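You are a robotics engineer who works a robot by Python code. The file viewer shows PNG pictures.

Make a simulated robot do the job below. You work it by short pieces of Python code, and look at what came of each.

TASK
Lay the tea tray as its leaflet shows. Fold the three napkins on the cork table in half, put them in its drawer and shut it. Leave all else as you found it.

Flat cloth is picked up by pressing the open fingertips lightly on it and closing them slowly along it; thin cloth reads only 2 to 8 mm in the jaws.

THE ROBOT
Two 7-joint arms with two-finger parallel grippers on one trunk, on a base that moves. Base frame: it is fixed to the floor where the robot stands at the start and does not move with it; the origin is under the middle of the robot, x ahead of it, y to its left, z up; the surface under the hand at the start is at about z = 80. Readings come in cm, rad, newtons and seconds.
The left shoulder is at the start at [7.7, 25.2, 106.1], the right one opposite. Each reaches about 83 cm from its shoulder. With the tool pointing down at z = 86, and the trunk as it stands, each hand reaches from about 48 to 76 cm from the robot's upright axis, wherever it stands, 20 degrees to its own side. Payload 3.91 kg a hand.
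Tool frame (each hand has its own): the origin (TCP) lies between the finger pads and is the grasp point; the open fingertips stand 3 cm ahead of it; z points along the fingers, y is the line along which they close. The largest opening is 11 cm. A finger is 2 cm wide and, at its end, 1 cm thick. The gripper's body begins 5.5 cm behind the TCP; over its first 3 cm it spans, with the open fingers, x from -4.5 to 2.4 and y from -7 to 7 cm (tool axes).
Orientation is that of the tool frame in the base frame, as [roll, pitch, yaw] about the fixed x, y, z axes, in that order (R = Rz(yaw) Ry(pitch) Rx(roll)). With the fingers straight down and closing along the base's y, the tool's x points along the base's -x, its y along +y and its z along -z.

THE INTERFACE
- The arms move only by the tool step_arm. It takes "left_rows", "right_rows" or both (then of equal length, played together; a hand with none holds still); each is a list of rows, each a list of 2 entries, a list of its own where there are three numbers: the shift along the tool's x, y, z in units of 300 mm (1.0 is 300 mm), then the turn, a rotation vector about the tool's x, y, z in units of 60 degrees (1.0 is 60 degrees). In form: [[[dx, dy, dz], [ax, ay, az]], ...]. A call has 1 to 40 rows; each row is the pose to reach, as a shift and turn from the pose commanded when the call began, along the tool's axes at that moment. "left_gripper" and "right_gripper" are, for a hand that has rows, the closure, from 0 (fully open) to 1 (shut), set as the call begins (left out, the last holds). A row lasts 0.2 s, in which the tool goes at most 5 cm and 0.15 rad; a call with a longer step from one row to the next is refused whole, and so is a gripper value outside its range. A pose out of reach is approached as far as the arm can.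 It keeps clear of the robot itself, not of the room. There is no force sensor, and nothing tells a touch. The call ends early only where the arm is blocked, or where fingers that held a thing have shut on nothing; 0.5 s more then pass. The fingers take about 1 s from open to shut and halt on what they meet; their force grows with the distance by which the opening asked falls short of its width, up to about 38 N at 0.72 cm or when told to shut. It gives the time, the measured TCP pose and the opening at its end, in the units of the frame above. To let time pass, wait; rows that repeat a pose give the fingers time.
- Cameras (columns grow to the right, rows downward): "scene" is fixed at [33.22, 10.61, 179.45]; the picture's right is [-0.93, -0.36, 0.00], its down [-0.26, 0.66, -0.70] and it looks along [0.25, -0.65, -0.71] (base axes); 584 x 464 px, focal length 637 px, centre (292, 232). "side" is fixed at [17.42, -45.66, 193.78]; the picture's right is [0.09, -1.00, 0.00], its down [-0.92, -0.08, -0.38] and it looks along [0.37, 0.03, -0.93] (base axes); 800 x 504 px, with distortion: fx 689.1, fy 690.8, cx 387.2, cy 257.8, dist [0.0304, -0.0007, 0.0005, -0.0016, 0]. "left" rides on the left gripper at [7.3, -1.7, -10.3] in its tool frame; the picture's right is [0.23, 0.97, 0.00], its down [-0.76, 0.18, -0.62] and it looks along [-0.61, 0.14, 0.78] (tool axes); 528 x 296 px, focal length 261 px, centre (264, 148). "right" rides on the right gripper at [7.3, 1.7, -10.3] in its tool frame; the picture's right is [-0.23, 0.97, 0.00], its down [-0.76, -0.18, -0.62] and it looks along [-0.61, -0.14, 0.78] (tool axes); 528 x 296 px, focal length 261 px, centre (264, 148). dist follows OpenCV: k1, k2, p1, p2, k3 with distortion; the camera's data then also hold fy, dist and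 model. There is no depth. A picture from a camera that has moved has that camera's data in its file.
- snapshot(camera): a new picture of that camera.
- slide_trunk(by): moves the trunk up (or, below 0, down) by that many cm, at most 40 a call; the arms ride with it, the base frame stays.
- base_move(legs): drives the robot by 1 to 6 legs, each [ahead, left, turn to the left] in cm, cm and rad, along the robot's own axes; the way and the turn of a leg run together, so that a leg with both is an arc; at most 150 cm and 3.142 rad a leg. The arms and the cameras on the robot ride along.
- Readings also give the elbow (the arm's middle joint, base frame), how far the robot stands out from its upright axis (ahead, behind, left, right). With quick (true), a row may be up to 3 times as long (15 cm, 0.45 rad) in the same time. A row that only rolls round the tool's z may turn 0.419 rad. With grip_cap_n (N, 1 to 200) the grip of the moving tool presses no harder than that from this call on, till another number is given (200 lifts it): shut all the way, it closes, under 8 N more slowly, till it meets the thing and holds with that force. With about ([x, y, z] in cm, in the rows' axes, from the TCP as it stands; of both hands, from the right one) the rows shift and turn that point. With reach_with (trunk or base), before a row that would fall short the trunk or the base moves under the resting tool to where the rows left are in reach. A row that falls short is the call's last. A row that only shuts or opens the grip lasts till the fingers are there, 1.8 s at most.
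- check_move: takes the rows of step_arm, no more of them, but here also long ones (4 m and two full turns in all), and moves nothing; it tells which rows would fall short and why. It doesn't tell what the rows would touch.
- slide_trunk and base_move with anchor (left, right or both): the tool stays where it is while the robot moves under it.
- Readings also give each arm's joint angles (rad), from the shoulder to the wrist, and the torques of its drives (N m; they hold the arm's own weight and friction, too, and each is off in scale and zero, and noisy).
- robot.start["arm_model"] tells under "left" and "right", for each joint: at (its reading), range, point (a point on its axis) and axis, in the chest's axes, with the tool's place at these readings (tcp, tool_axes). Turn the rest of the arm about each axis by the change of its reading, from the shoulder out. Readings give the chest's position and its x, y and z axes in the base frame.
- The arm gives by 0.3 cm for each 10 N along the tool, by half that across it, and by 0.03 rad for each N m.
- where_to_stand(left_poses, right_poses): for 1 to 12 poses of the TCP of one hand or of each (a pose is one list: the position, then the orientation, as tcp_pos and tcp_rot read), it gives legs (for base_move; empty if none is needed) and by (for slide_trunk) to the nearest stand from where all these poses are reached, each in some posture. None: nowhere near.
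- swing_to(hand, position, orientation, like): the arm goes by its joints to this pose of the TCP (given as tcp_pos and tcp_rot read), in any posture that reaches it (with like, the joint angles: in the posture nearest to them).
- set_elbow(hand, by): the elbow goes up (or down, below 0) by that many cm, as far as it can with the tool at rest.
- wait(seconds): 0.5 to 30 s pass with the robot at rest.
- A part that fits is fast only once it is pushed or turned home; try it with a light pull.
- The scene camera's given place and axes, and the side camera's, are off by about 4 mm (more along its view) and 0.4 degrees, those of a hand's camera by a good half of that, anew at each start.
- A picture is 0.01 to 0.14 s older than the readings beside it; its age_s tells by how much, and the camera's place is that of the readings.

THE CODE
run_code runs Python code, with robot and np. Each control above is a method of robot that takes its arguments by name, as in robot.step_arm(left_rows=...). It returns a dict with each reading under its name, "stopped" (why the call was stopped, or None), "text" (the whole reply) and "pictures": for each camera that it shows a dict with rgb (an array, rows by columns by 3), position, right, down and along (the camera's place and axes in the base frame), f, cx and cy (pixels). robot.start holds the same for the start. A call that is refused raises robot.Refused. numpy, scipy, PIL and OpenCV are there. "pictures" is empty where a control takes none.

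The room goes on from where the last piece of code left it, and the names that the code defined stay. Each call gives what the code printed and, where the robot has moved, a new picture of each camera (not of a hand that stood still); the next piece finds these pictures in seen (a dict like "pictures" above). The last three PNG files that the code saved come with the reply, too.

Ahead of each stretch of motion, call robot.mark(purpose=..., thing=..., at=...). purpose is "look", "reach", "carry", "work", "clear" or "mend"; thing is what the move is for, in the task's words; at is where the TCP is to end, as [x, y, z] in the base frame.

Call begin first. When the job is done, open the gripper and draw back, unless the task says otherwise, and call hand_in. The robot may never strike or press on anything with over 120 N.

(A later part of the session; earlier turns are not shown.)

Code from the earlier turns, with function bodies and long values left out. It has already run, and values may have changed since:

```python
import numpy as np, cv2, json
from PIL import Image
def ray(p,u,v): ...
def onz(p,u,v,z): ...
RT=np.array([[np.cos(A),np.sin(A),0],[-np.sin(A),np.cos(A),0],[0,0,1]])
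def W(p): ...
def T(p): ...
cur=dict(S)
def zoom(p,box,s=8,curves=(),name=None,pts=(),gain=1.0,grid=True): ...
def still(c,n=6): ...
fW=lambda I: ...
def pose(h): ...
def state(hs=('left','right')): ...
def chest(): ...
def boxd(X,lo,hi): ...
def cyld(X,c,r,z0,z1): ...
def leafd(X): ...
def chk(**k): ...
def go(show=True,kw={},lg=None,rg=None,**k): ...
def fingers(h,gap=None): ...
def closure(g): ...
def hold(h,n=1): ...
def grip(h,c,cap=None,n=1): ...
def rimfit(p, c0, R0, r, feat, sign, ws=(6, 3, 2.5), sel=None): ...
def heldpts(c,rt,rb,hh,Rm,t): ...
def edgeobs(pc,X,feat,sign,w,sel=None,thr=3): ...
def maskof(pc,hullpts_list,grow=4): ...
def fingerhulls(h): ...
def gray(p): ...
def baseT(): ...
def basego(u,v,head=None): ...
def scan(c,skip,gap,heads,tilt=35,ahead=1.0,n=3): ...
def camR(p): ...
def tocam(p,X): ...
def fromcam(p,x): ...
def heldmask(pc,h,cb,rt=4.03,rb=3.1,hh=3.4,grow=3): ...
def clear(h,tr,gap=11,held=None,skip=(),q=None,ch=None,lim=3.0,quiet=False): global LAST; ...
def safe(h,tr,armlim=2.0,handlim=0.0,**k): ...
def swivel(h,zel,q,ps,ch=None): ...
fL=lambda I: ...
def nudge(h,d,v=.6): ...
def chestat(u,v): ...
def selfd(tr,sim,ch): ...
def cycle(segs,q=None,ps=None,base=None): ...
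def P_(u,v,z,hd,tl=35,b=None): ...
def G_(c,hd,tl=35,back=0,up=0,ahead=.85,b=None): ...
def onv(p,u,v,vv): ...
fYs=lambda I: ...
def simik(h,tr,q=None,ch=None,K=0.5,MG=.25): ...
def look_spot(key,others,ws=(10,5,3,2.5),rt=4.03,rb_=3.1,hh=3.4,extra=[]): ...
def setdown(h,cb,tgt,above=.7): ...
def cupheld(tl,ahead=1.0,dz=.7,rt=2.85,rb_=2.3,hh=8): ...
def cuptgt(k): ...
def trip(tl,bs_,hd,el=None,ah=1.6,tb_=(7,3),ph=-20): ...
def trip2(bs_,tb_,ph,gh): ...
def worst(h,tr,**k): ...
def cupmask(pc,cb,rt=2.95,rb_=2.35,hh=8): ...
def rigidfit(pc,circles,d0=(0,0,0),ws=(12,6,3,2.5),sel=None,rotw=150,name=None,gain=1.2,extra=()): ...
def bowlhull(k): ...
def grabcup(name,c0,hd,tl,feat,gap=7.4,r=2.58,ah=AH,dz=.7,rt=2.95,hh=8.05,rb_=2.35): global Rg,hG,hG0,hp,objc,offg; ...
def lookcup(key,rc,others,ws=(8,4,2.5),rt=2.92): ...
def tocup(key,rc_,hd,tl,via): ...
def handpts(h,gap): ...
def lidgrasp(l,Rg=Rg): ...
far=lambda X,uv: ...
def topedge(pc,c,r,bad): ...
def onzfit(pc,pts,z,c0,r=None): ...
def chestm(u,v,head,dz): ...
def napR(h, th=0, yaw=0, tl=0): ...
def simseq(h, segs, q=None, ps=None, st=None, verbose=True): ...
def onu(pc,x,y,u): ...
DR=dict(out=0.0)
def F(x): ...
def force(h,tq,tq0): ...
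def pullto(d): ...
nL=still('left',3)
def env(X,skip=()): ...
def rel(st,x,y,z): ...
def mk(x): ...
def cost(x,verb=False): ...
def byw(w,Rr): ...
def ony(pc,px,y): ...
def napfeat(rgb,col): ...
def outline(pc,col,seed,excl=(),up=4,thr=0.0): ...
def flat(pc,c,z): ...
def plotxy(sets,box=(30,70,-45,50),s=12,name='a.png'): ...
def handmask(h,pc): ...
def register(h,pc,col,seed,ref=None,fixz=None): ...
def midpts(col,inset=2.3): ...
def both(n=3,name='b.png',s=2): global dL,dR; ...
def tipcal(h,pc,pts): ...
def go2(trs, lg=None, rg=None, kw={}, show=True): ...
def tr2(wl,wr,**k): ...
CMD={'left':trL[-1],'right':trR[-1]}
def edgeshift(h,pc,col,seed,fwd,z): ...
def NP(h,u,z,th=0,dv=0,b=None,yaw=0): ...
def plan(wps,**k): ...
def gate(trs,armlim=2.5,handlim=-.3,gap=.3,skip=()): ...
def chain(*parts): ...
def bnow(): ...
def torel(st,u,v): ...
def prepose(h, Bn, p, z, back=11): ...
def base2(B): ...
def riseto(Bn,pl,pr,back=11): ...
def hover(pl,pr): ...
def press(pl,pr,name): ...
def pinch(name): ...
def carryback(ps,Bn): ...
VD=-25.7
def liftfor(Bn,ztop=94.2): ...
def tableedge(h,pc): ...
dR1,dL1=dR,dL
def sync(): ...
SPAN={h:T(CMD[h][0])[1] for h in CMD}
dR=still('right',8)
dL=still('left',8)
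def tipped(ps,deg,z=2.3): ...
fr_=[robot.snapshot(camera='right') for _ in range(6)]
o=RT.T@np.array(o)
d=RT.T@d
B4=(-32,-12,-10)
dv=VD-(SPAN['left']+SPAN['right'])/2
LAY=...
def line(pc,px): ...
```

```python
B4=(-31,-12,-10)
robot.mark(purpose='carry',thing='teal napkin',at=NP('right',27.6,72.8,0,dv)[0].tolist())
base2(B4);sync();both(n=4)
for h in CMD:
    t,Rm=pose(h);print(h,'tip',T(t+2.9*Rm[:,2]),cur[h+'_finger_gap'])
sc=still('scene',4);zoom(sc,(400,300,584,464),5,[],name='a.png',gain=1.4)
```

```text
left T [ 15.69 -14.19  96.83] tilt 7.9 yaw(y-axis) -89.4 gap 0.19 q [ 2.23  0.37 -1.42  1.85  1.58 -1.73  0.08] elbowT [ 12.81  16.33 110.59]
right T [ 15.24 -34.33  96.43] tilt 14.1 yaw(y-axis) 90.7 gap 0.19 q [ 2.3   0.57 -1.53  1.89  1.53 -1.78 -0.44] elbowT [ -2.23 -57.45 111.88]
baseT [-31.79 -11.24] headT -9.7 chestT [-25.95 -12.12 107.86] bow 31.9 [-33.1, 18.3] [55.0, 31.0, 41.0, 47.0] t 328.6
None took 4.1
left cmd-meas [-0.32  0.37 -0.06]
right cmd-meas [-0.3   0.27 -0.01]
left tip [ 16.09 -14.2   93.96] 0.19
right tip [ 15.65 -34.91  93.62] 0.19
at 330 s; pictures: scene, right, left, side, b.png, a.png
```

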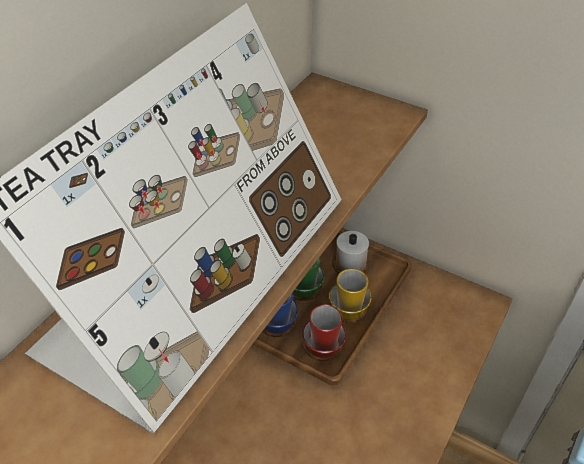

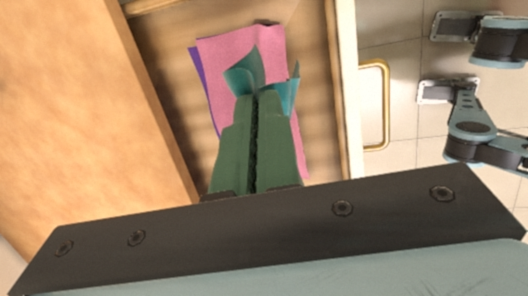

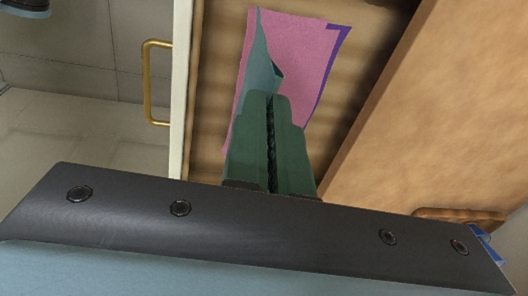

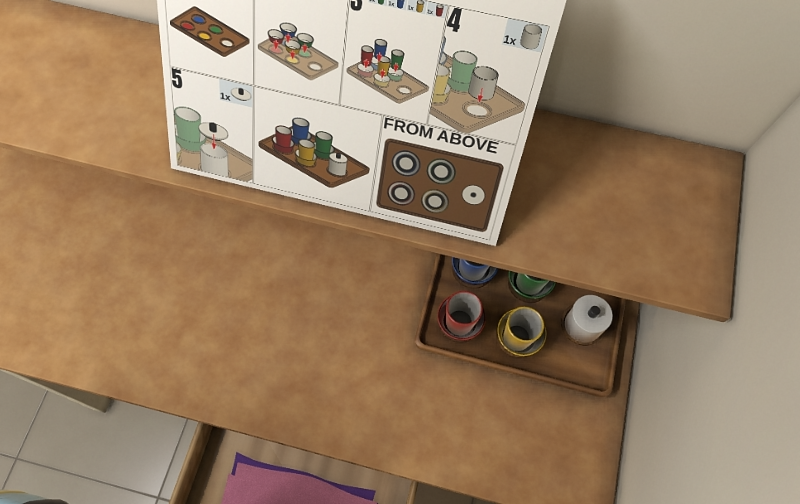

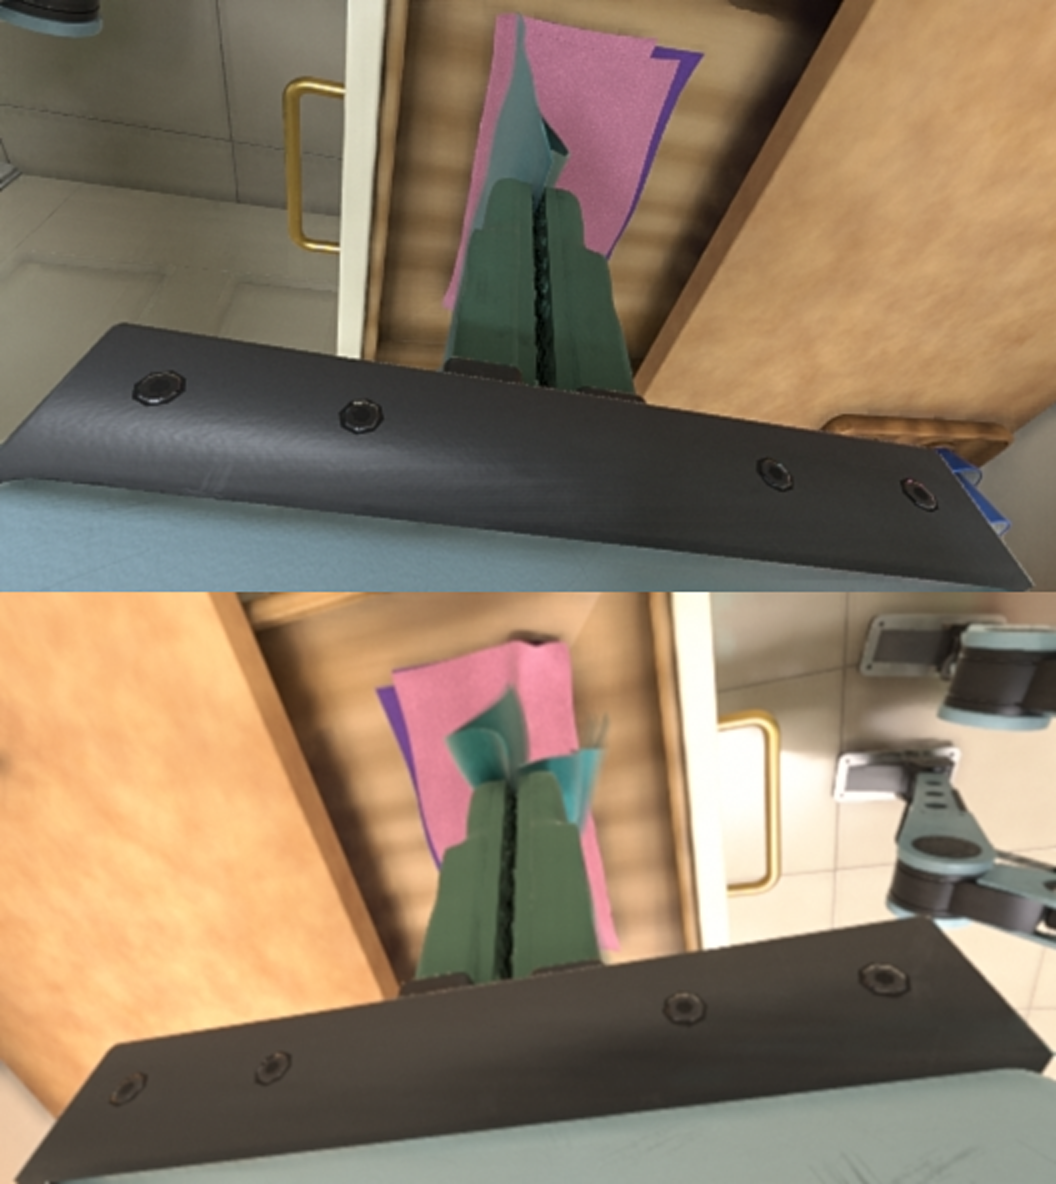

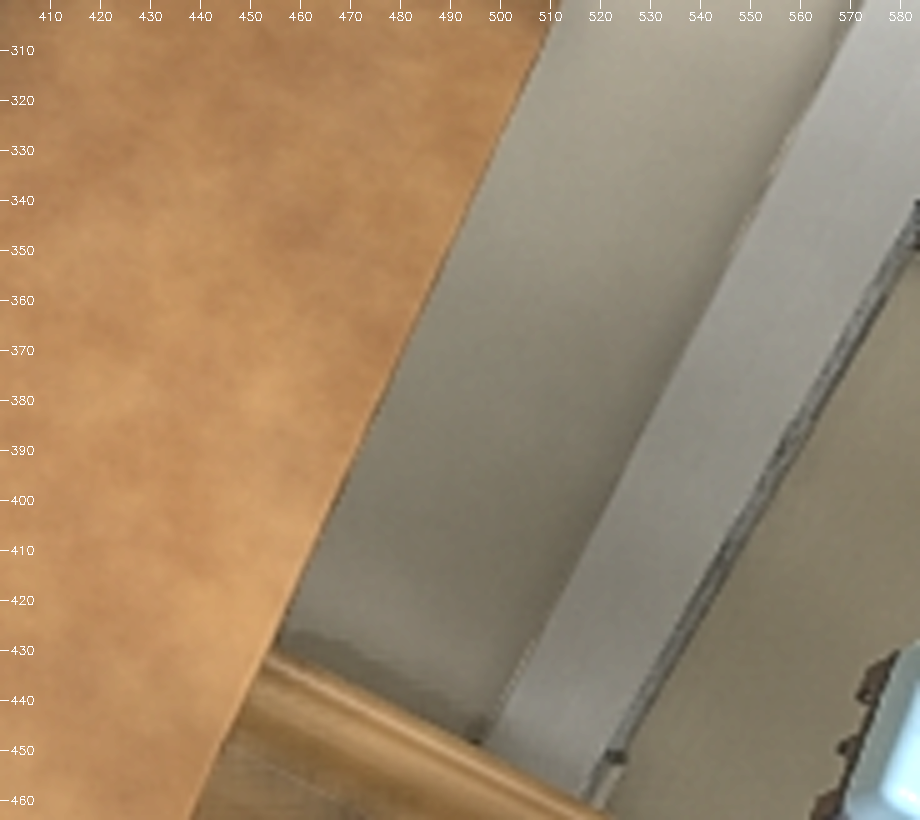

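```python
print('L: edge top',T(onz(dL,438,0,80.05)),T(onz(dL,323,198,80.05)),'panel inner top',T(onz(dL,187,90,77.1)),'purple corner',T(onz(dL,352,26.5,70.1)),'pink crease',T(onz(dL,248,8,70.6)),'handle',T(onz(dL,146,80,72.8)))
print('R: edge top',T(onz(dR,105,0,79.75)),T(onz(dR,191,202,79.75)),'panel inner top',T(onz(dR,341,90,76.8)),'purple corner',T(onz(dR,188,48,69.8)),'pink crease',T(onz(dR,285,25,70.3)),'handle',T(onz(dR,387,105,72.5)))
Image.fromarray(zoom(dR,(170,0,320,100),8,[],gain=1.0)).save('a.png')
```

```text
L: edge top [34.23 -7.46 80.05] [ 34.46 -38.13  80.05] panel inner top [ 10.93 -23.13  77.1 ] purple corner [ 31.88 -13.33  70.1 ] pink crease [ 17.19 -14.05  70.6 ] handle [  5.43 -24.93  72.8 ]
R: edge top [ 33.54 -44.36  79.75] [ 33.5  -17.17  79.75] panel inner top [ 10.49 -30.07  76.8 ] purple corner [ 31.1  -37.63  69.8 ] pink crease [ 16.51 -37.83  70.3 ] handle [  4.66 -25.83  72.5 ]
at 330 s; pictures: a.png
```

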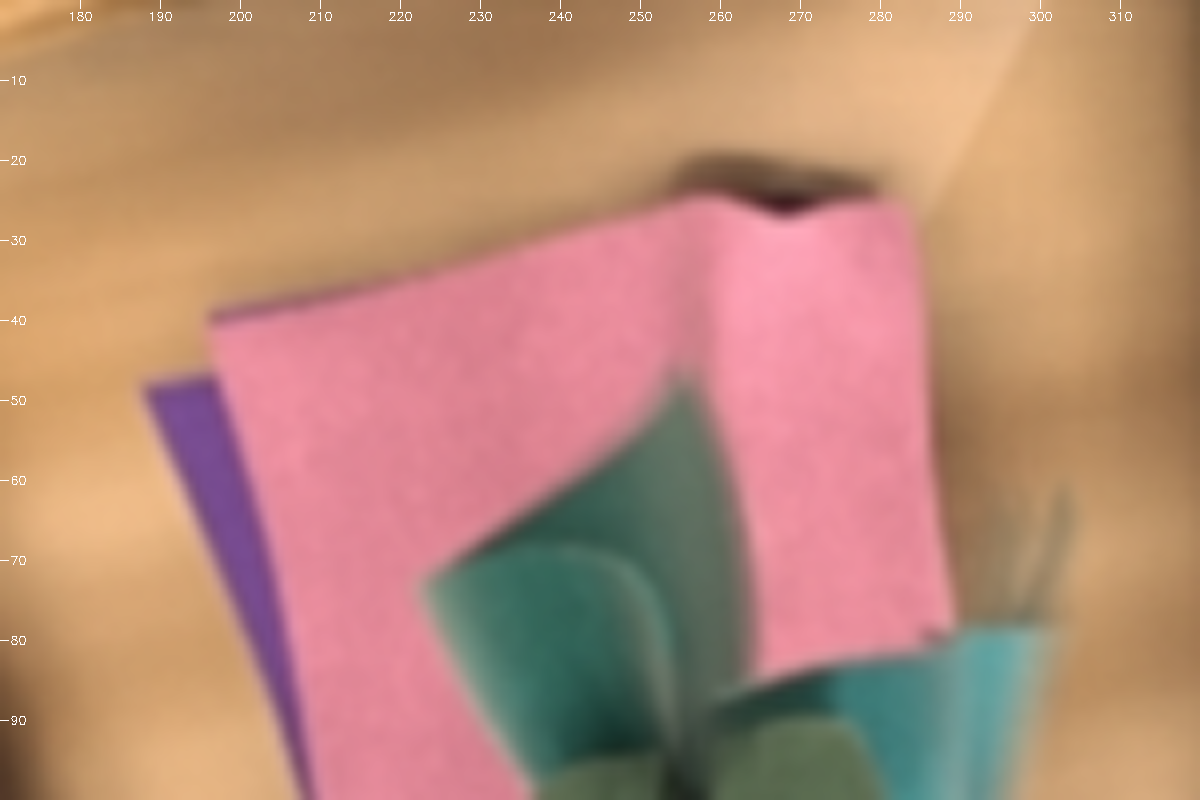

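```python
LAY=[([(16.4,90,4,dv,3),(17.0,83.3,0,dv)],dict(v=1.7,acc=.4,vend=.7)),([(17.0,82.1,0,dv,.7),(19.6,80.0,0,dv,2),(26.3,73.4,0,dv,1.5),(27.8,72.9,0,dv)],dict(v=1.4,acc=.4,vend=.3))]
trs=chain(*LAY);gate(trs,handlim=1.2)
d=[np.linalg.norm((a[0]+2.3*a[1][:,2])-(b[0]+2.3*b[1][:,2])) for a,b in zip(trs['left'],trs['right'])];print(np.round(d,2))
assert max(d)<20.9
go2(trs);both(n=4);sd=still('side',4)
Image.fromarray(np.vstack([zoom(dL,(60,0,320,130),5,[],gain=1.5),zoom(dR,(210,0,470,130),5,[],gain=1.1)])).save('a.png')
```

```text
left 24 rows; arm 5.2 hand 1.9; {'table': (1.9, 23, 'body')} q_end [ 2.    0.2  -1.73  1.17  1.52 -1.35 -0.42] elbT [ 12.9   10.79 101.95] err 0.0
right 24 rows; arm 5.3 hand 1.9; {'table': (1.9, 23, 'body')} q_end [ 2.02  0.36 -1.77  1.15  1.57 -1.31 -0.94] elbT [  1.61 -51.28 102.62] err 0.0
[20.56 20.5  20.44 20.48 20.63 20.72 20.73 20.73 20.73 20.73 20.73 20.73 20.73 20.73 20.73 20.73 20.73 20.73 20.73 20.73 20.73 20.73 20.73 20.73]
left at [ 27.84 -15.3   76.11] lag [-0.01  0.04  0.01] 0.006 rad gap 0.19 tq [14.8  0.7  5.8 -1.3 -0.2 -0.3  0.1]
right at [ 27.33 -36.01  75.83] lag [0.03 0.05 0.03] 0.004 rad gap 0.19 tq [20.   0.4  7.2  0.3 -0.3 -0.2  0. ]
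at 336 s; pictures: scene, right, left, side, b.png, a.png
```

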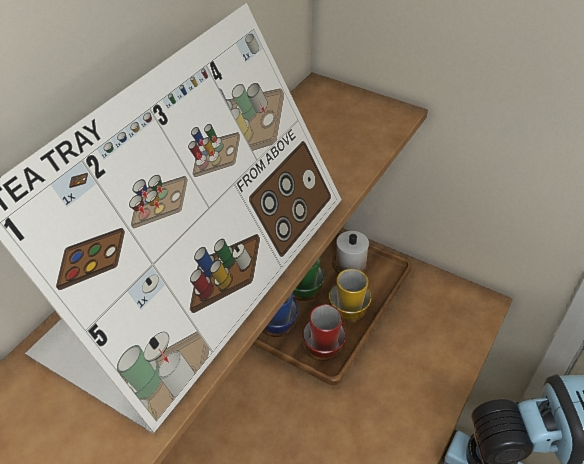

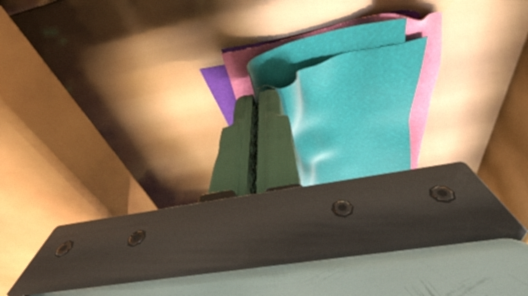

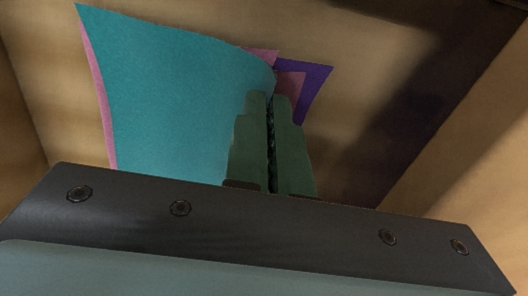

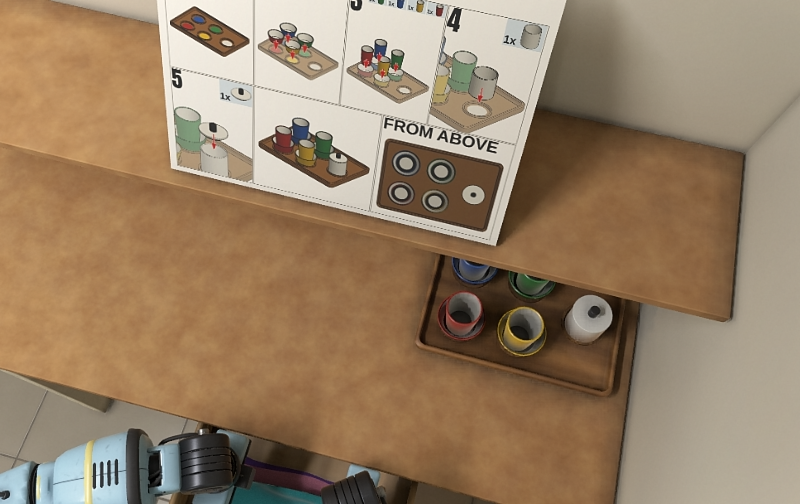

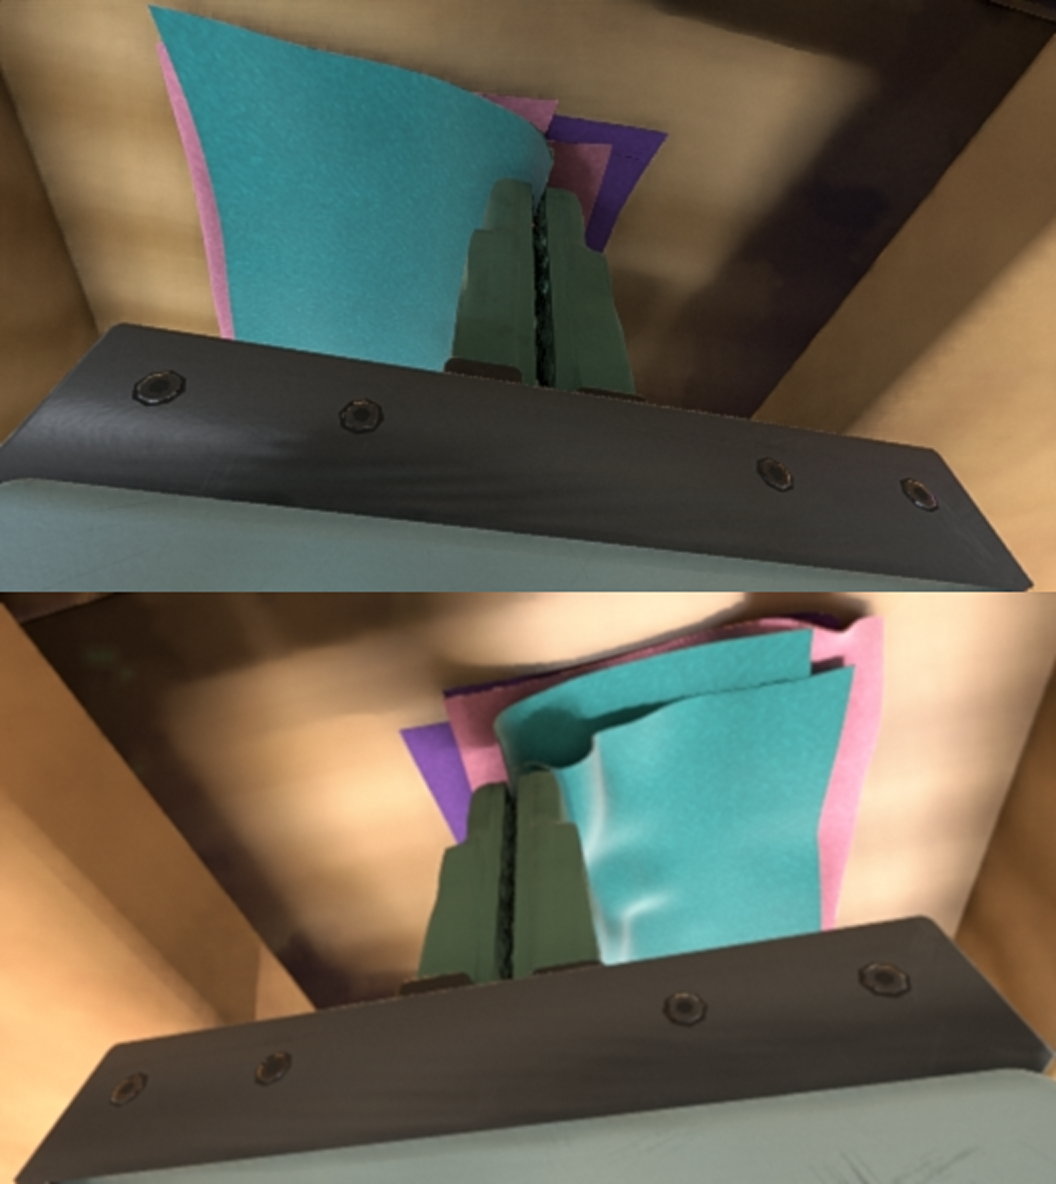

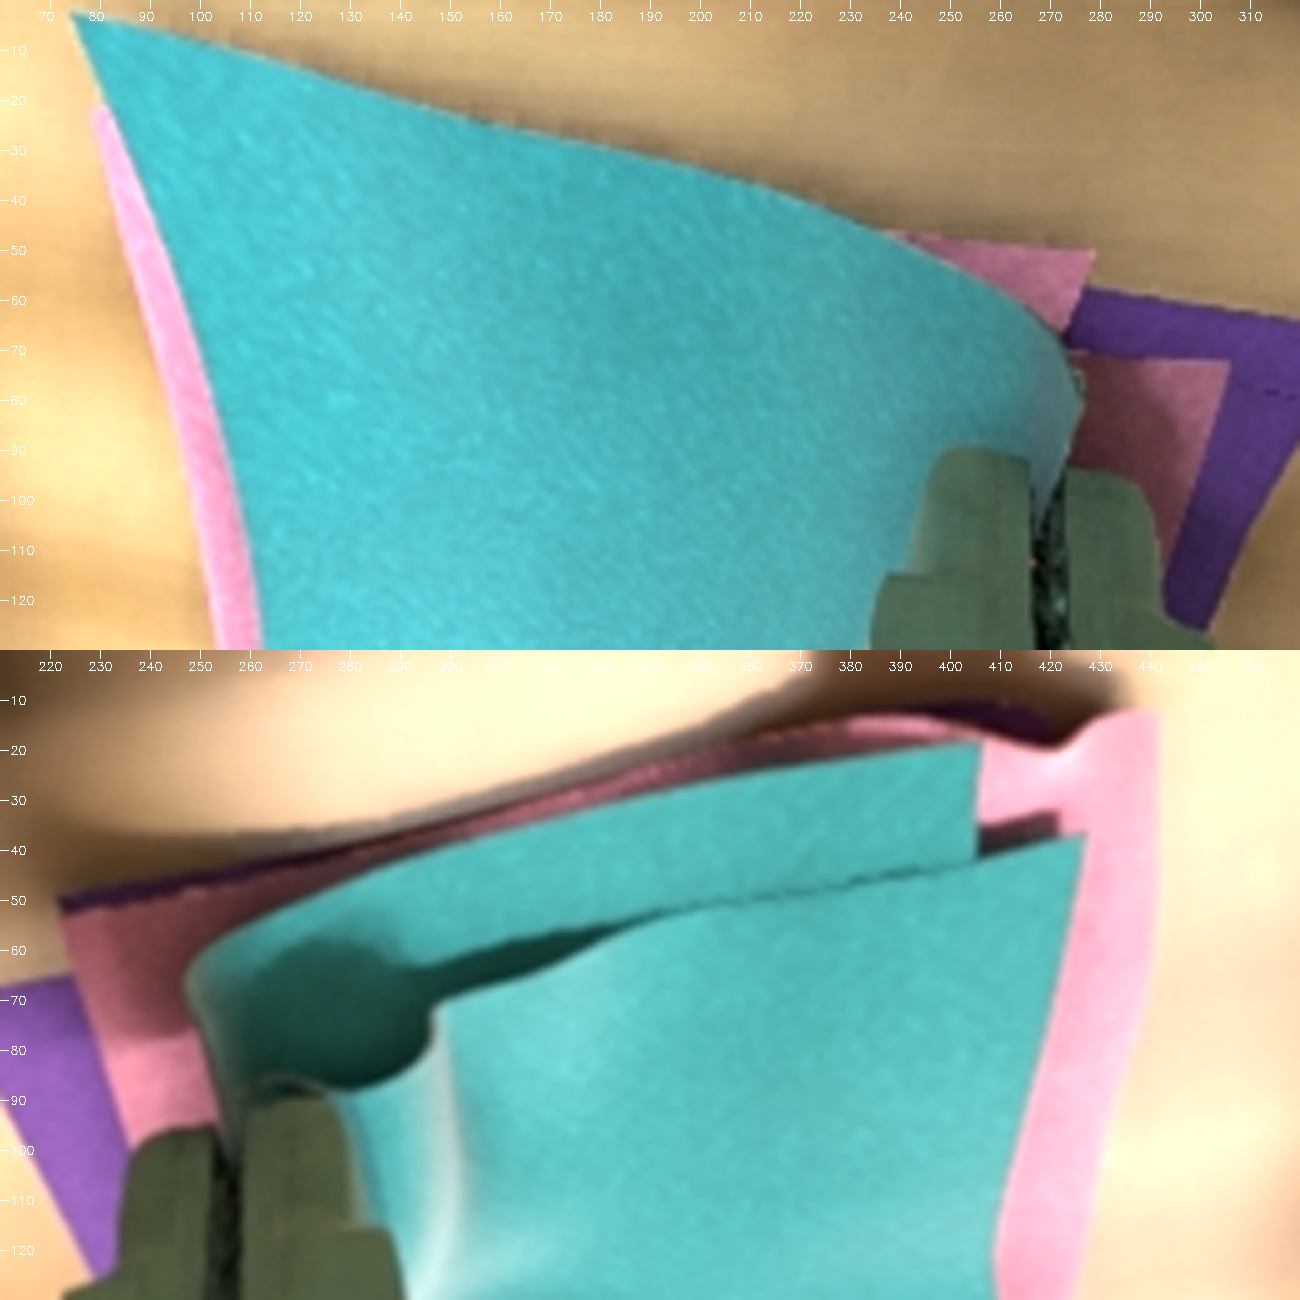

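```python
a=T(onz(dR,406,18.5,70.8));b_=T(onz(dR,427,36.5,71.0));print('right corners',a,b_,b_-a)
robot.mark(purpose='clear',thing='teal napkin',at=(CMD['right'][0]+[0,0,12]).tolist())
go2({h:[CMD[h]] for h in CMD},lg=closure(3.6),rg=closure(3.6));both(n=4)
Image.fromarray(np.vstack([zoom(dL,(60,0,350,150),4.5,[],gain=1.5),zoom(dR,(180,0,470,150),4.5,[],gain=1.1)])).save('a.png')
```

```text
right corners [ 18.9  -38.38  70.8 ] [ 17.76 -37.22  71.  ] [-1.14  1.15  0.2 ]
left at [ 27.87 -15.27  76.1 ] lag [ 0.02  0.07 -0.  ] 0.004 rad gap 3.6 tq [15.3 -0.3  6.5 -0.7 -0.  -0.1  0.1]
right at [ 27.33 -36.03  75.82] lag [0.03 0.03 0.02] 0.004 rad gap 3.6 tq [20.2 -0.6  7.4  0.6 -0.  -0.1  0. ]
at 337 s; pictures: scene, right, left, side, b.png, a.png
```

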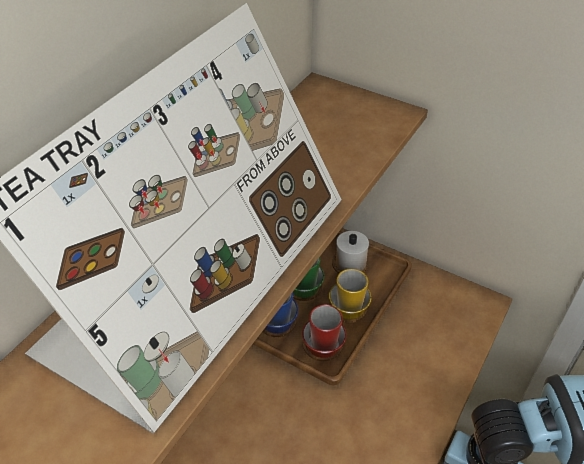

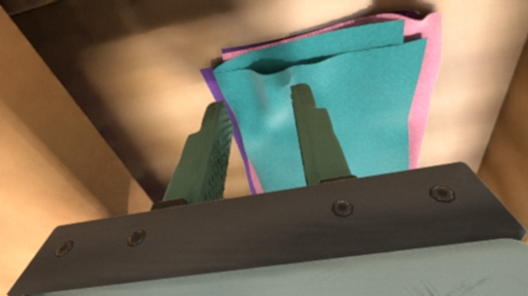

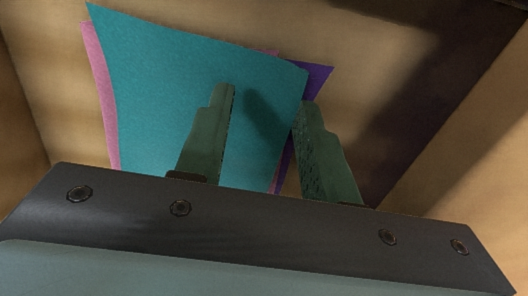

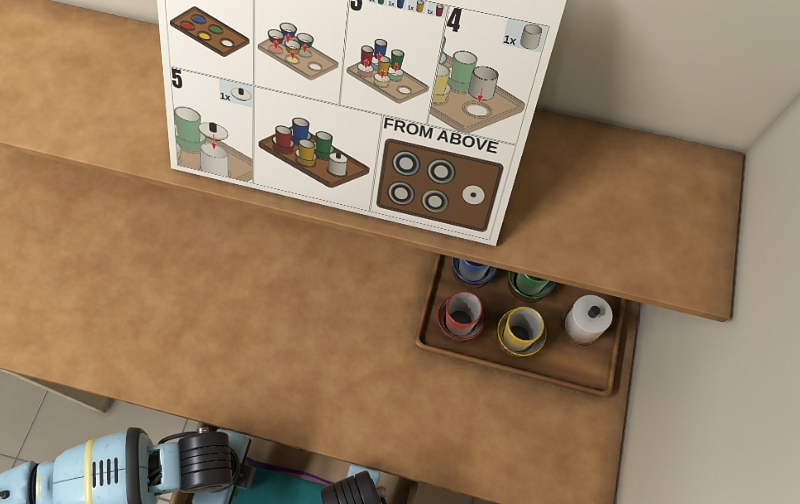

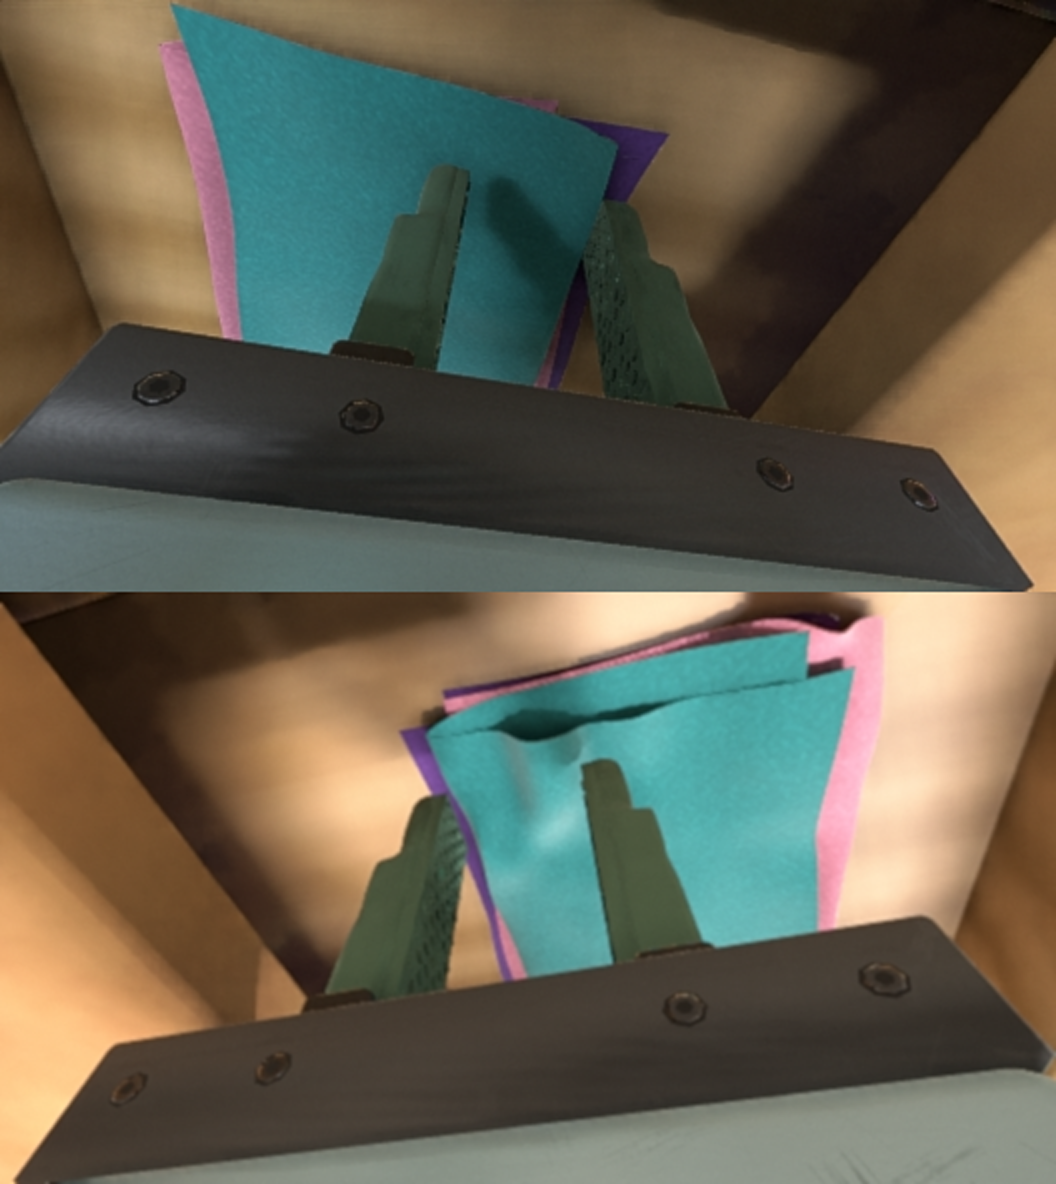

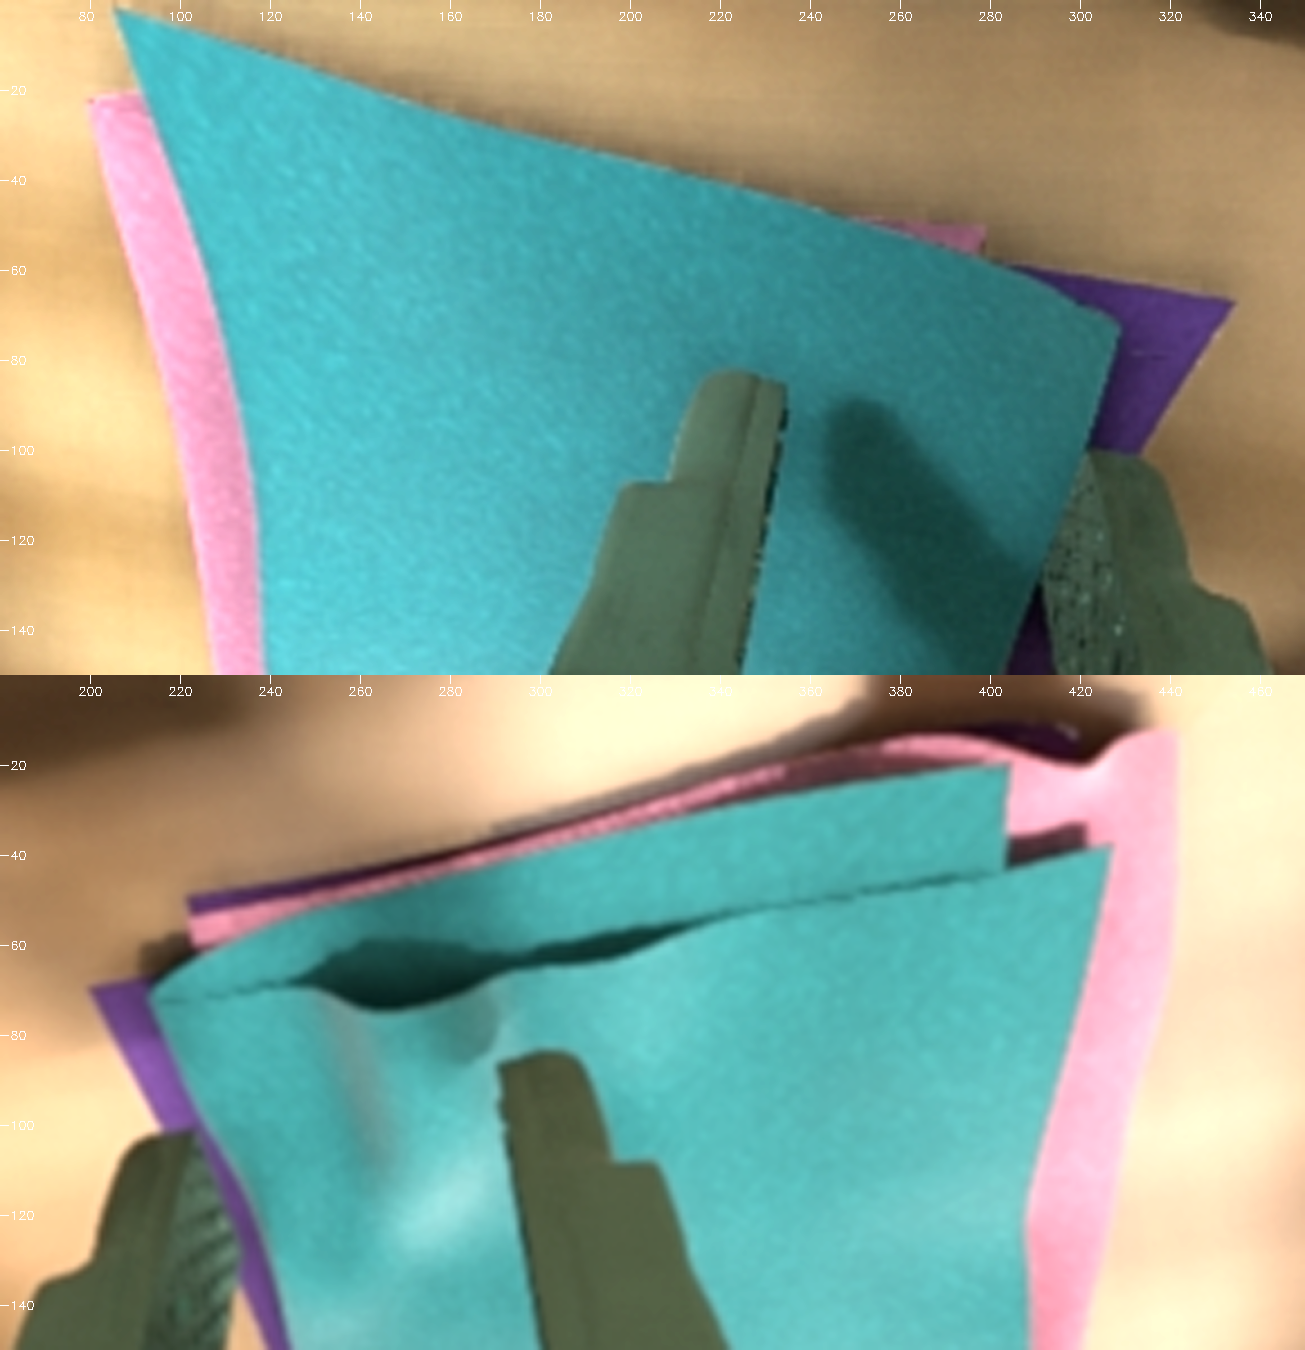

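```python
state()
print(DR)
```

```text
left T [ 27.87 -15.27  76.1 ] tilt 0.2 yaw(y-axis) -90.1 gap 3.6 q [ 1.91  0.21 -1.57  1.17  1.39 -1.45 -0.44] elbowT [12.34 11.07 99.5 ]
right T [ 27.33 -36.03  75.82] tilt 0.2 yaw(y-axis) 90.0 gap 3.6 q [ 1.93  0.36 -1.61  1.15  1.44 -1.4  -0.94] elbowT [  1.12 -51.5  100.42]
baseT [-31.82 -11.27] headT -9.7 chestT [-26.   -12.23 107.83] bow 31.9 [-33.1, 18.3] [69.0, 31.0, 36.0, 41.0] t 336.8
{'out': 26.481498384310658, 'cmd': 27, 'floor': 69.7, 'vl': -7.9, 'vr': -43.9}
at 337 s; pictures: none, as the robot has not moved
```

```python
Image.fromarray(cv2.resize(still('side',2)['rgb'],None,fx=1.6,fy=1.6,interpolation=cv2.INTER_CUBIC)).save('a.png')
Image.fromarray(cv2.resize(still('scene',2)['rgb'],None,fx=1.6,fy=1.6,interpolation=cv2.INTER_CUBIC)).save('c.png')
```

```text
at 337 s; pictures: a.png, c.png
```

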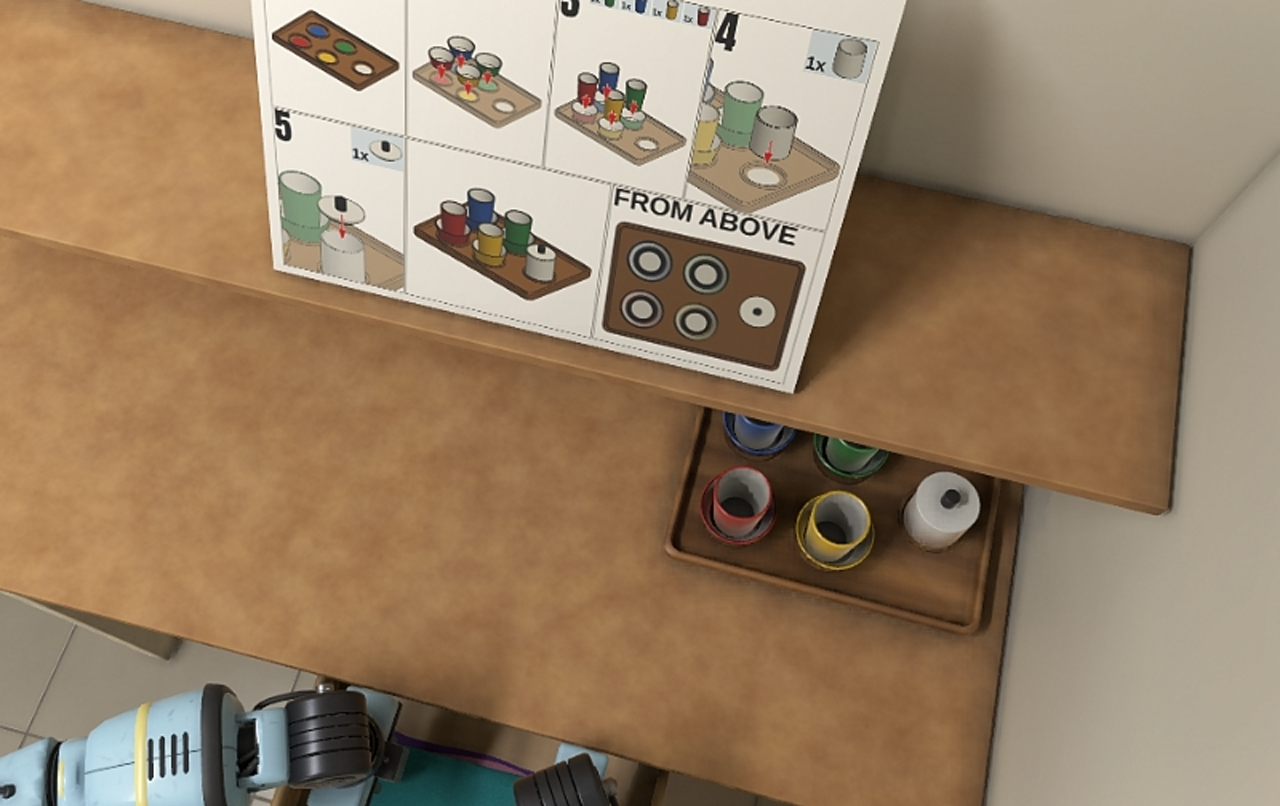

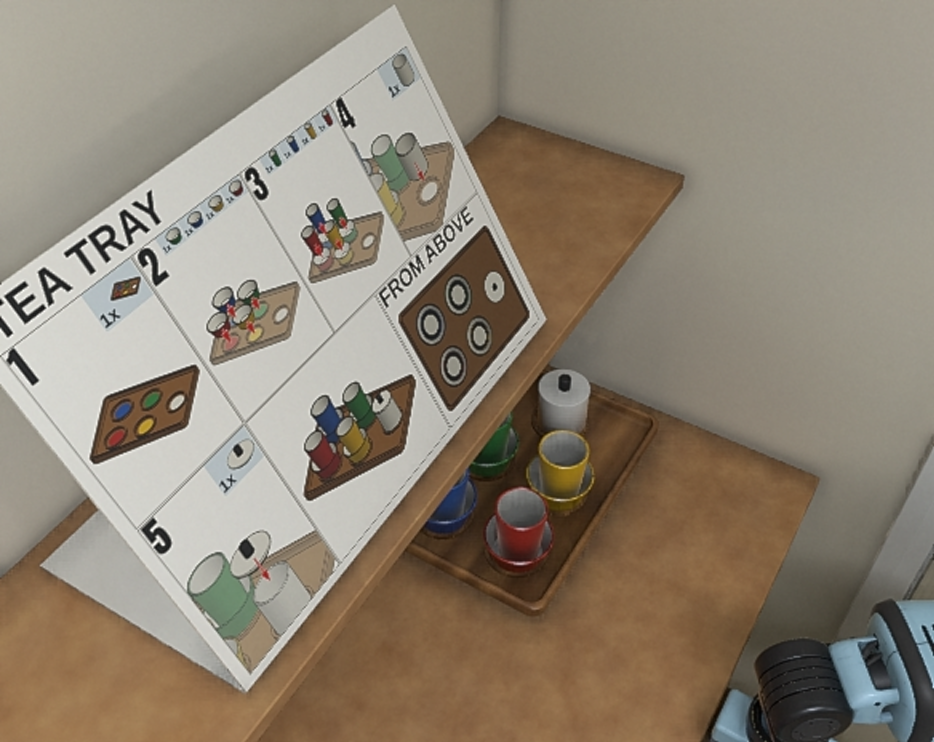

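```python
def PP(u,th,v=-38.5,z=72.8,b=None):
    # closed right fingertips: foremost corner at (u,z)
    Rr=napR('right',th);a=np.radians(th)
    off=2.9*np.array([np.sin(a),0,-np.cos(a)])+1.0*np.array([np.cos(a),0,np.sin(a)])
    return (W(np.array([u,v,z])-off),Rr)+(() if b is None else (b,))
for th0,th1 in[(40,55),(50,55),(55,55),(60,60)]:
    print(th0,th1)
    segs=[('up',[(W([26.5,-36,81]),napR('right',2),3),(W([17,-37,86]),napR('right',20))],dict(gap=3.6)),
      ('reach',[(W([3,-38.5,84]),napR('right',th0-5),6),PP(6.6,th0,z=75,b=2),PP(7.9,th0)],dict(gap=0.3)),
      ('push',[PP(35.0,th1)],dict(gap=.3,skip=('dfront','handle','dfloor','dsideL','dsideR'))),
      ('back',[PP(28,th1,z=74,b=4),(W([16,-38,88]),napR('right',40))],dict(gap=8,skip=('dfront','handle','dfloor','dsideL','dsideR')))]
    simseq('right',segs,ps=CMD['right'])
for P in([18,-8,92],[16,-3,92],[15,2,92]):
    simseq('left',[('up',[(W([27,-15.2,81.3]),napR('left',2),3),(W(P),napR('left',20))],dict(gap=3.6))],ps=CMD['left'])
```

```text
40 55
  up       n8 arm 6.2 hand 2.8 self 15.6 err 0.0 J4 1.18..2.02 J6 -1.44..-1.38 [ 2.06  0.78 -1.58  2.02  1.19 -1.38 -0.46] [ -6.67 -62.62 105.08]
  reach    n10 arm 2.2 hand 0.9 self 2.7 err 4.0 J4 2.07..2.51 J6 -1.39..-1.26 [ 1.69  1.02 -1.85  2.43  0.19 -1.26 -0.02] [-15.64 -66.82  97.61]
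  push     n11 arm 3.5 hand 1.9 self 4.2 err 0.0 J4 1.54..2.41 J6 -1.24..-0.79 [ 1.77  0.6  -1.73  1.54  0.21 -0.79 -0.1 ] [ -4.46 -57.99  96.11]
  back     n10 arm 4.8 hand -0.6 self 12.1 err 0.0 J4 1.58..2.27 J6 -1.27..-0.81 [ 2.08  0.92 -1.66  2.27  0.79 -1.27 -0.24] [-10.27 -65.34 105.31]
50 55
  up       n8 arm 6.2 hand 2.8 self 15.6 err 0.0 J4 1.18..2.02 J6 -1.44..-1.38 [ 2.06  0.78 -1.58  2.02  1.19 -1.38 -0.46] [ -6.67 -62.62 105.08]
  reach    n10 arm 1.9 hand 0.9 self 1.4 err 6.8 J4 2.08..2.51 J6 -1.39..-1.27 [ 1.6   1.03 -1.91  2.43 -0.14 -1.27  0.09] [-16.8  -66.79  96.09]
  push     n11 arm 3.5 hand 1.9 self 2.5 err 0.0 J4 1.54..2.40 J6 -1.25..-0.78 [ 1.8   0.6  -1.77  1.54  0.21 -0.78 -0.06] [ -4.1  -57.94  96.82]
  back     n10 arm 4.8 hand -0.6 self 12.1 err 0.0 J4 1.58..2.27 J6 -1.25..-0.80 [ 2.12  0.91 -1.72  2.27  0.79 -1.25 -0.22] [-10.15 -65.29 106.26]
55 55
  up       n8 arm 6.2 hand 2.8 self 15.6 err 0.0 J4 1.18..2.02 J6 -1.44..-1.38 [ 2.06  0.78 -1.58  2.02  1.19 -1.38 -0.46] [ -6.67 -62.62 105.08]
  reach    n11 arm 1.7 hand 0.9 self 1.0 err 7.9 J4 2.07..2.51 J6 -1.39..-1.28 [ 1.56  1.03 -1.93  2.41 -0.3  -1.28  0.14] [-17.26 -66.66  95.28]
  push     n11 arm 3.6 hand 1.9 self 1.9 err 0.0 J4 1.54..2.39 J6 -1.26..-0.78 [ 1.82  0.59 -1.79  1.54  0.21 -0.78 -0.04] [ -3.94 -57.9   97.16]
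  back     n10 arm 4.8 hand -0.6 self 12.2 err 0.0 J4 1.58..2.27 J6 -1.24..-0.80 [ 2.15  0.91 -1.74  2.27  0.79 -1.24 -0.21] [-10.08 -65.26 106.72]
60 60
  up       n8 arm 6.2 hand 2.8 self 15.6 err 0.0 J4 1.18..2.02 J6 -1.44..-1.38 [ 2.06  0.78 -1.58  2.02  1.19 -1.38 -0.46] [ -6.67 -62.62 105.08]
  reach    n11 arm 1.7 hand 0.9 self 0.9 err 8.2 J4 2.07..2.51 J6 -1.39..-1.29 [ 1.51  1.02 -1.95  2.39 -0.45 -1.29  0.2 ] [-17.63 -66.46  94.45]
  push     n11 arm 3.8 hand 2.1 self 1.4 err 0.0 J4 1.54..2.36 J6 -1.28..-0.78 [ 1.78  0.6  -1.8   1.54  0.03 -0.78  0.09] [ -4.39 -57.96  96.19]
  back     n10 arm 4.9 hand -0.5 self 12.2 err 0.0 J4 1.59..2.27 J6 -1.23..-0.81 [ 2.17  0.91 -1.76  2.27  0.79 -1.23 -0.2 ] [-10.04 -65.23 107.05]
  up       n9 arm 6.1 hand 3.0 self 10.9 err 0.0 J4 1.20..2.07 J6 -1.60..-1.46 [ 2.24  0.57 -1.59  2.07  1.32 -1.59  0.09] [ 11.38  22.87 109.95]
  up       n10 arm 6.1 hand 3.0 self 10.5 err 0.0 J4 1.20..2.23 J6 -1.60..-1.46 [ 2.25  0.74 -1.6   2.23  1.33 -1.59  0.09] [  9.25  27.87 109.86]
  up       n11 arm 6.1 hand 3.0 self 10.7 err 0.0 J4 1.20..2.34 J6 -1.59..-1.46 [ 2.23  0.91 -1.58  2.34  1.32 -1.59  0.02] [  6.16  32.77 109.18]
at 337 s; pictures: none, as the robot has not moved
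```

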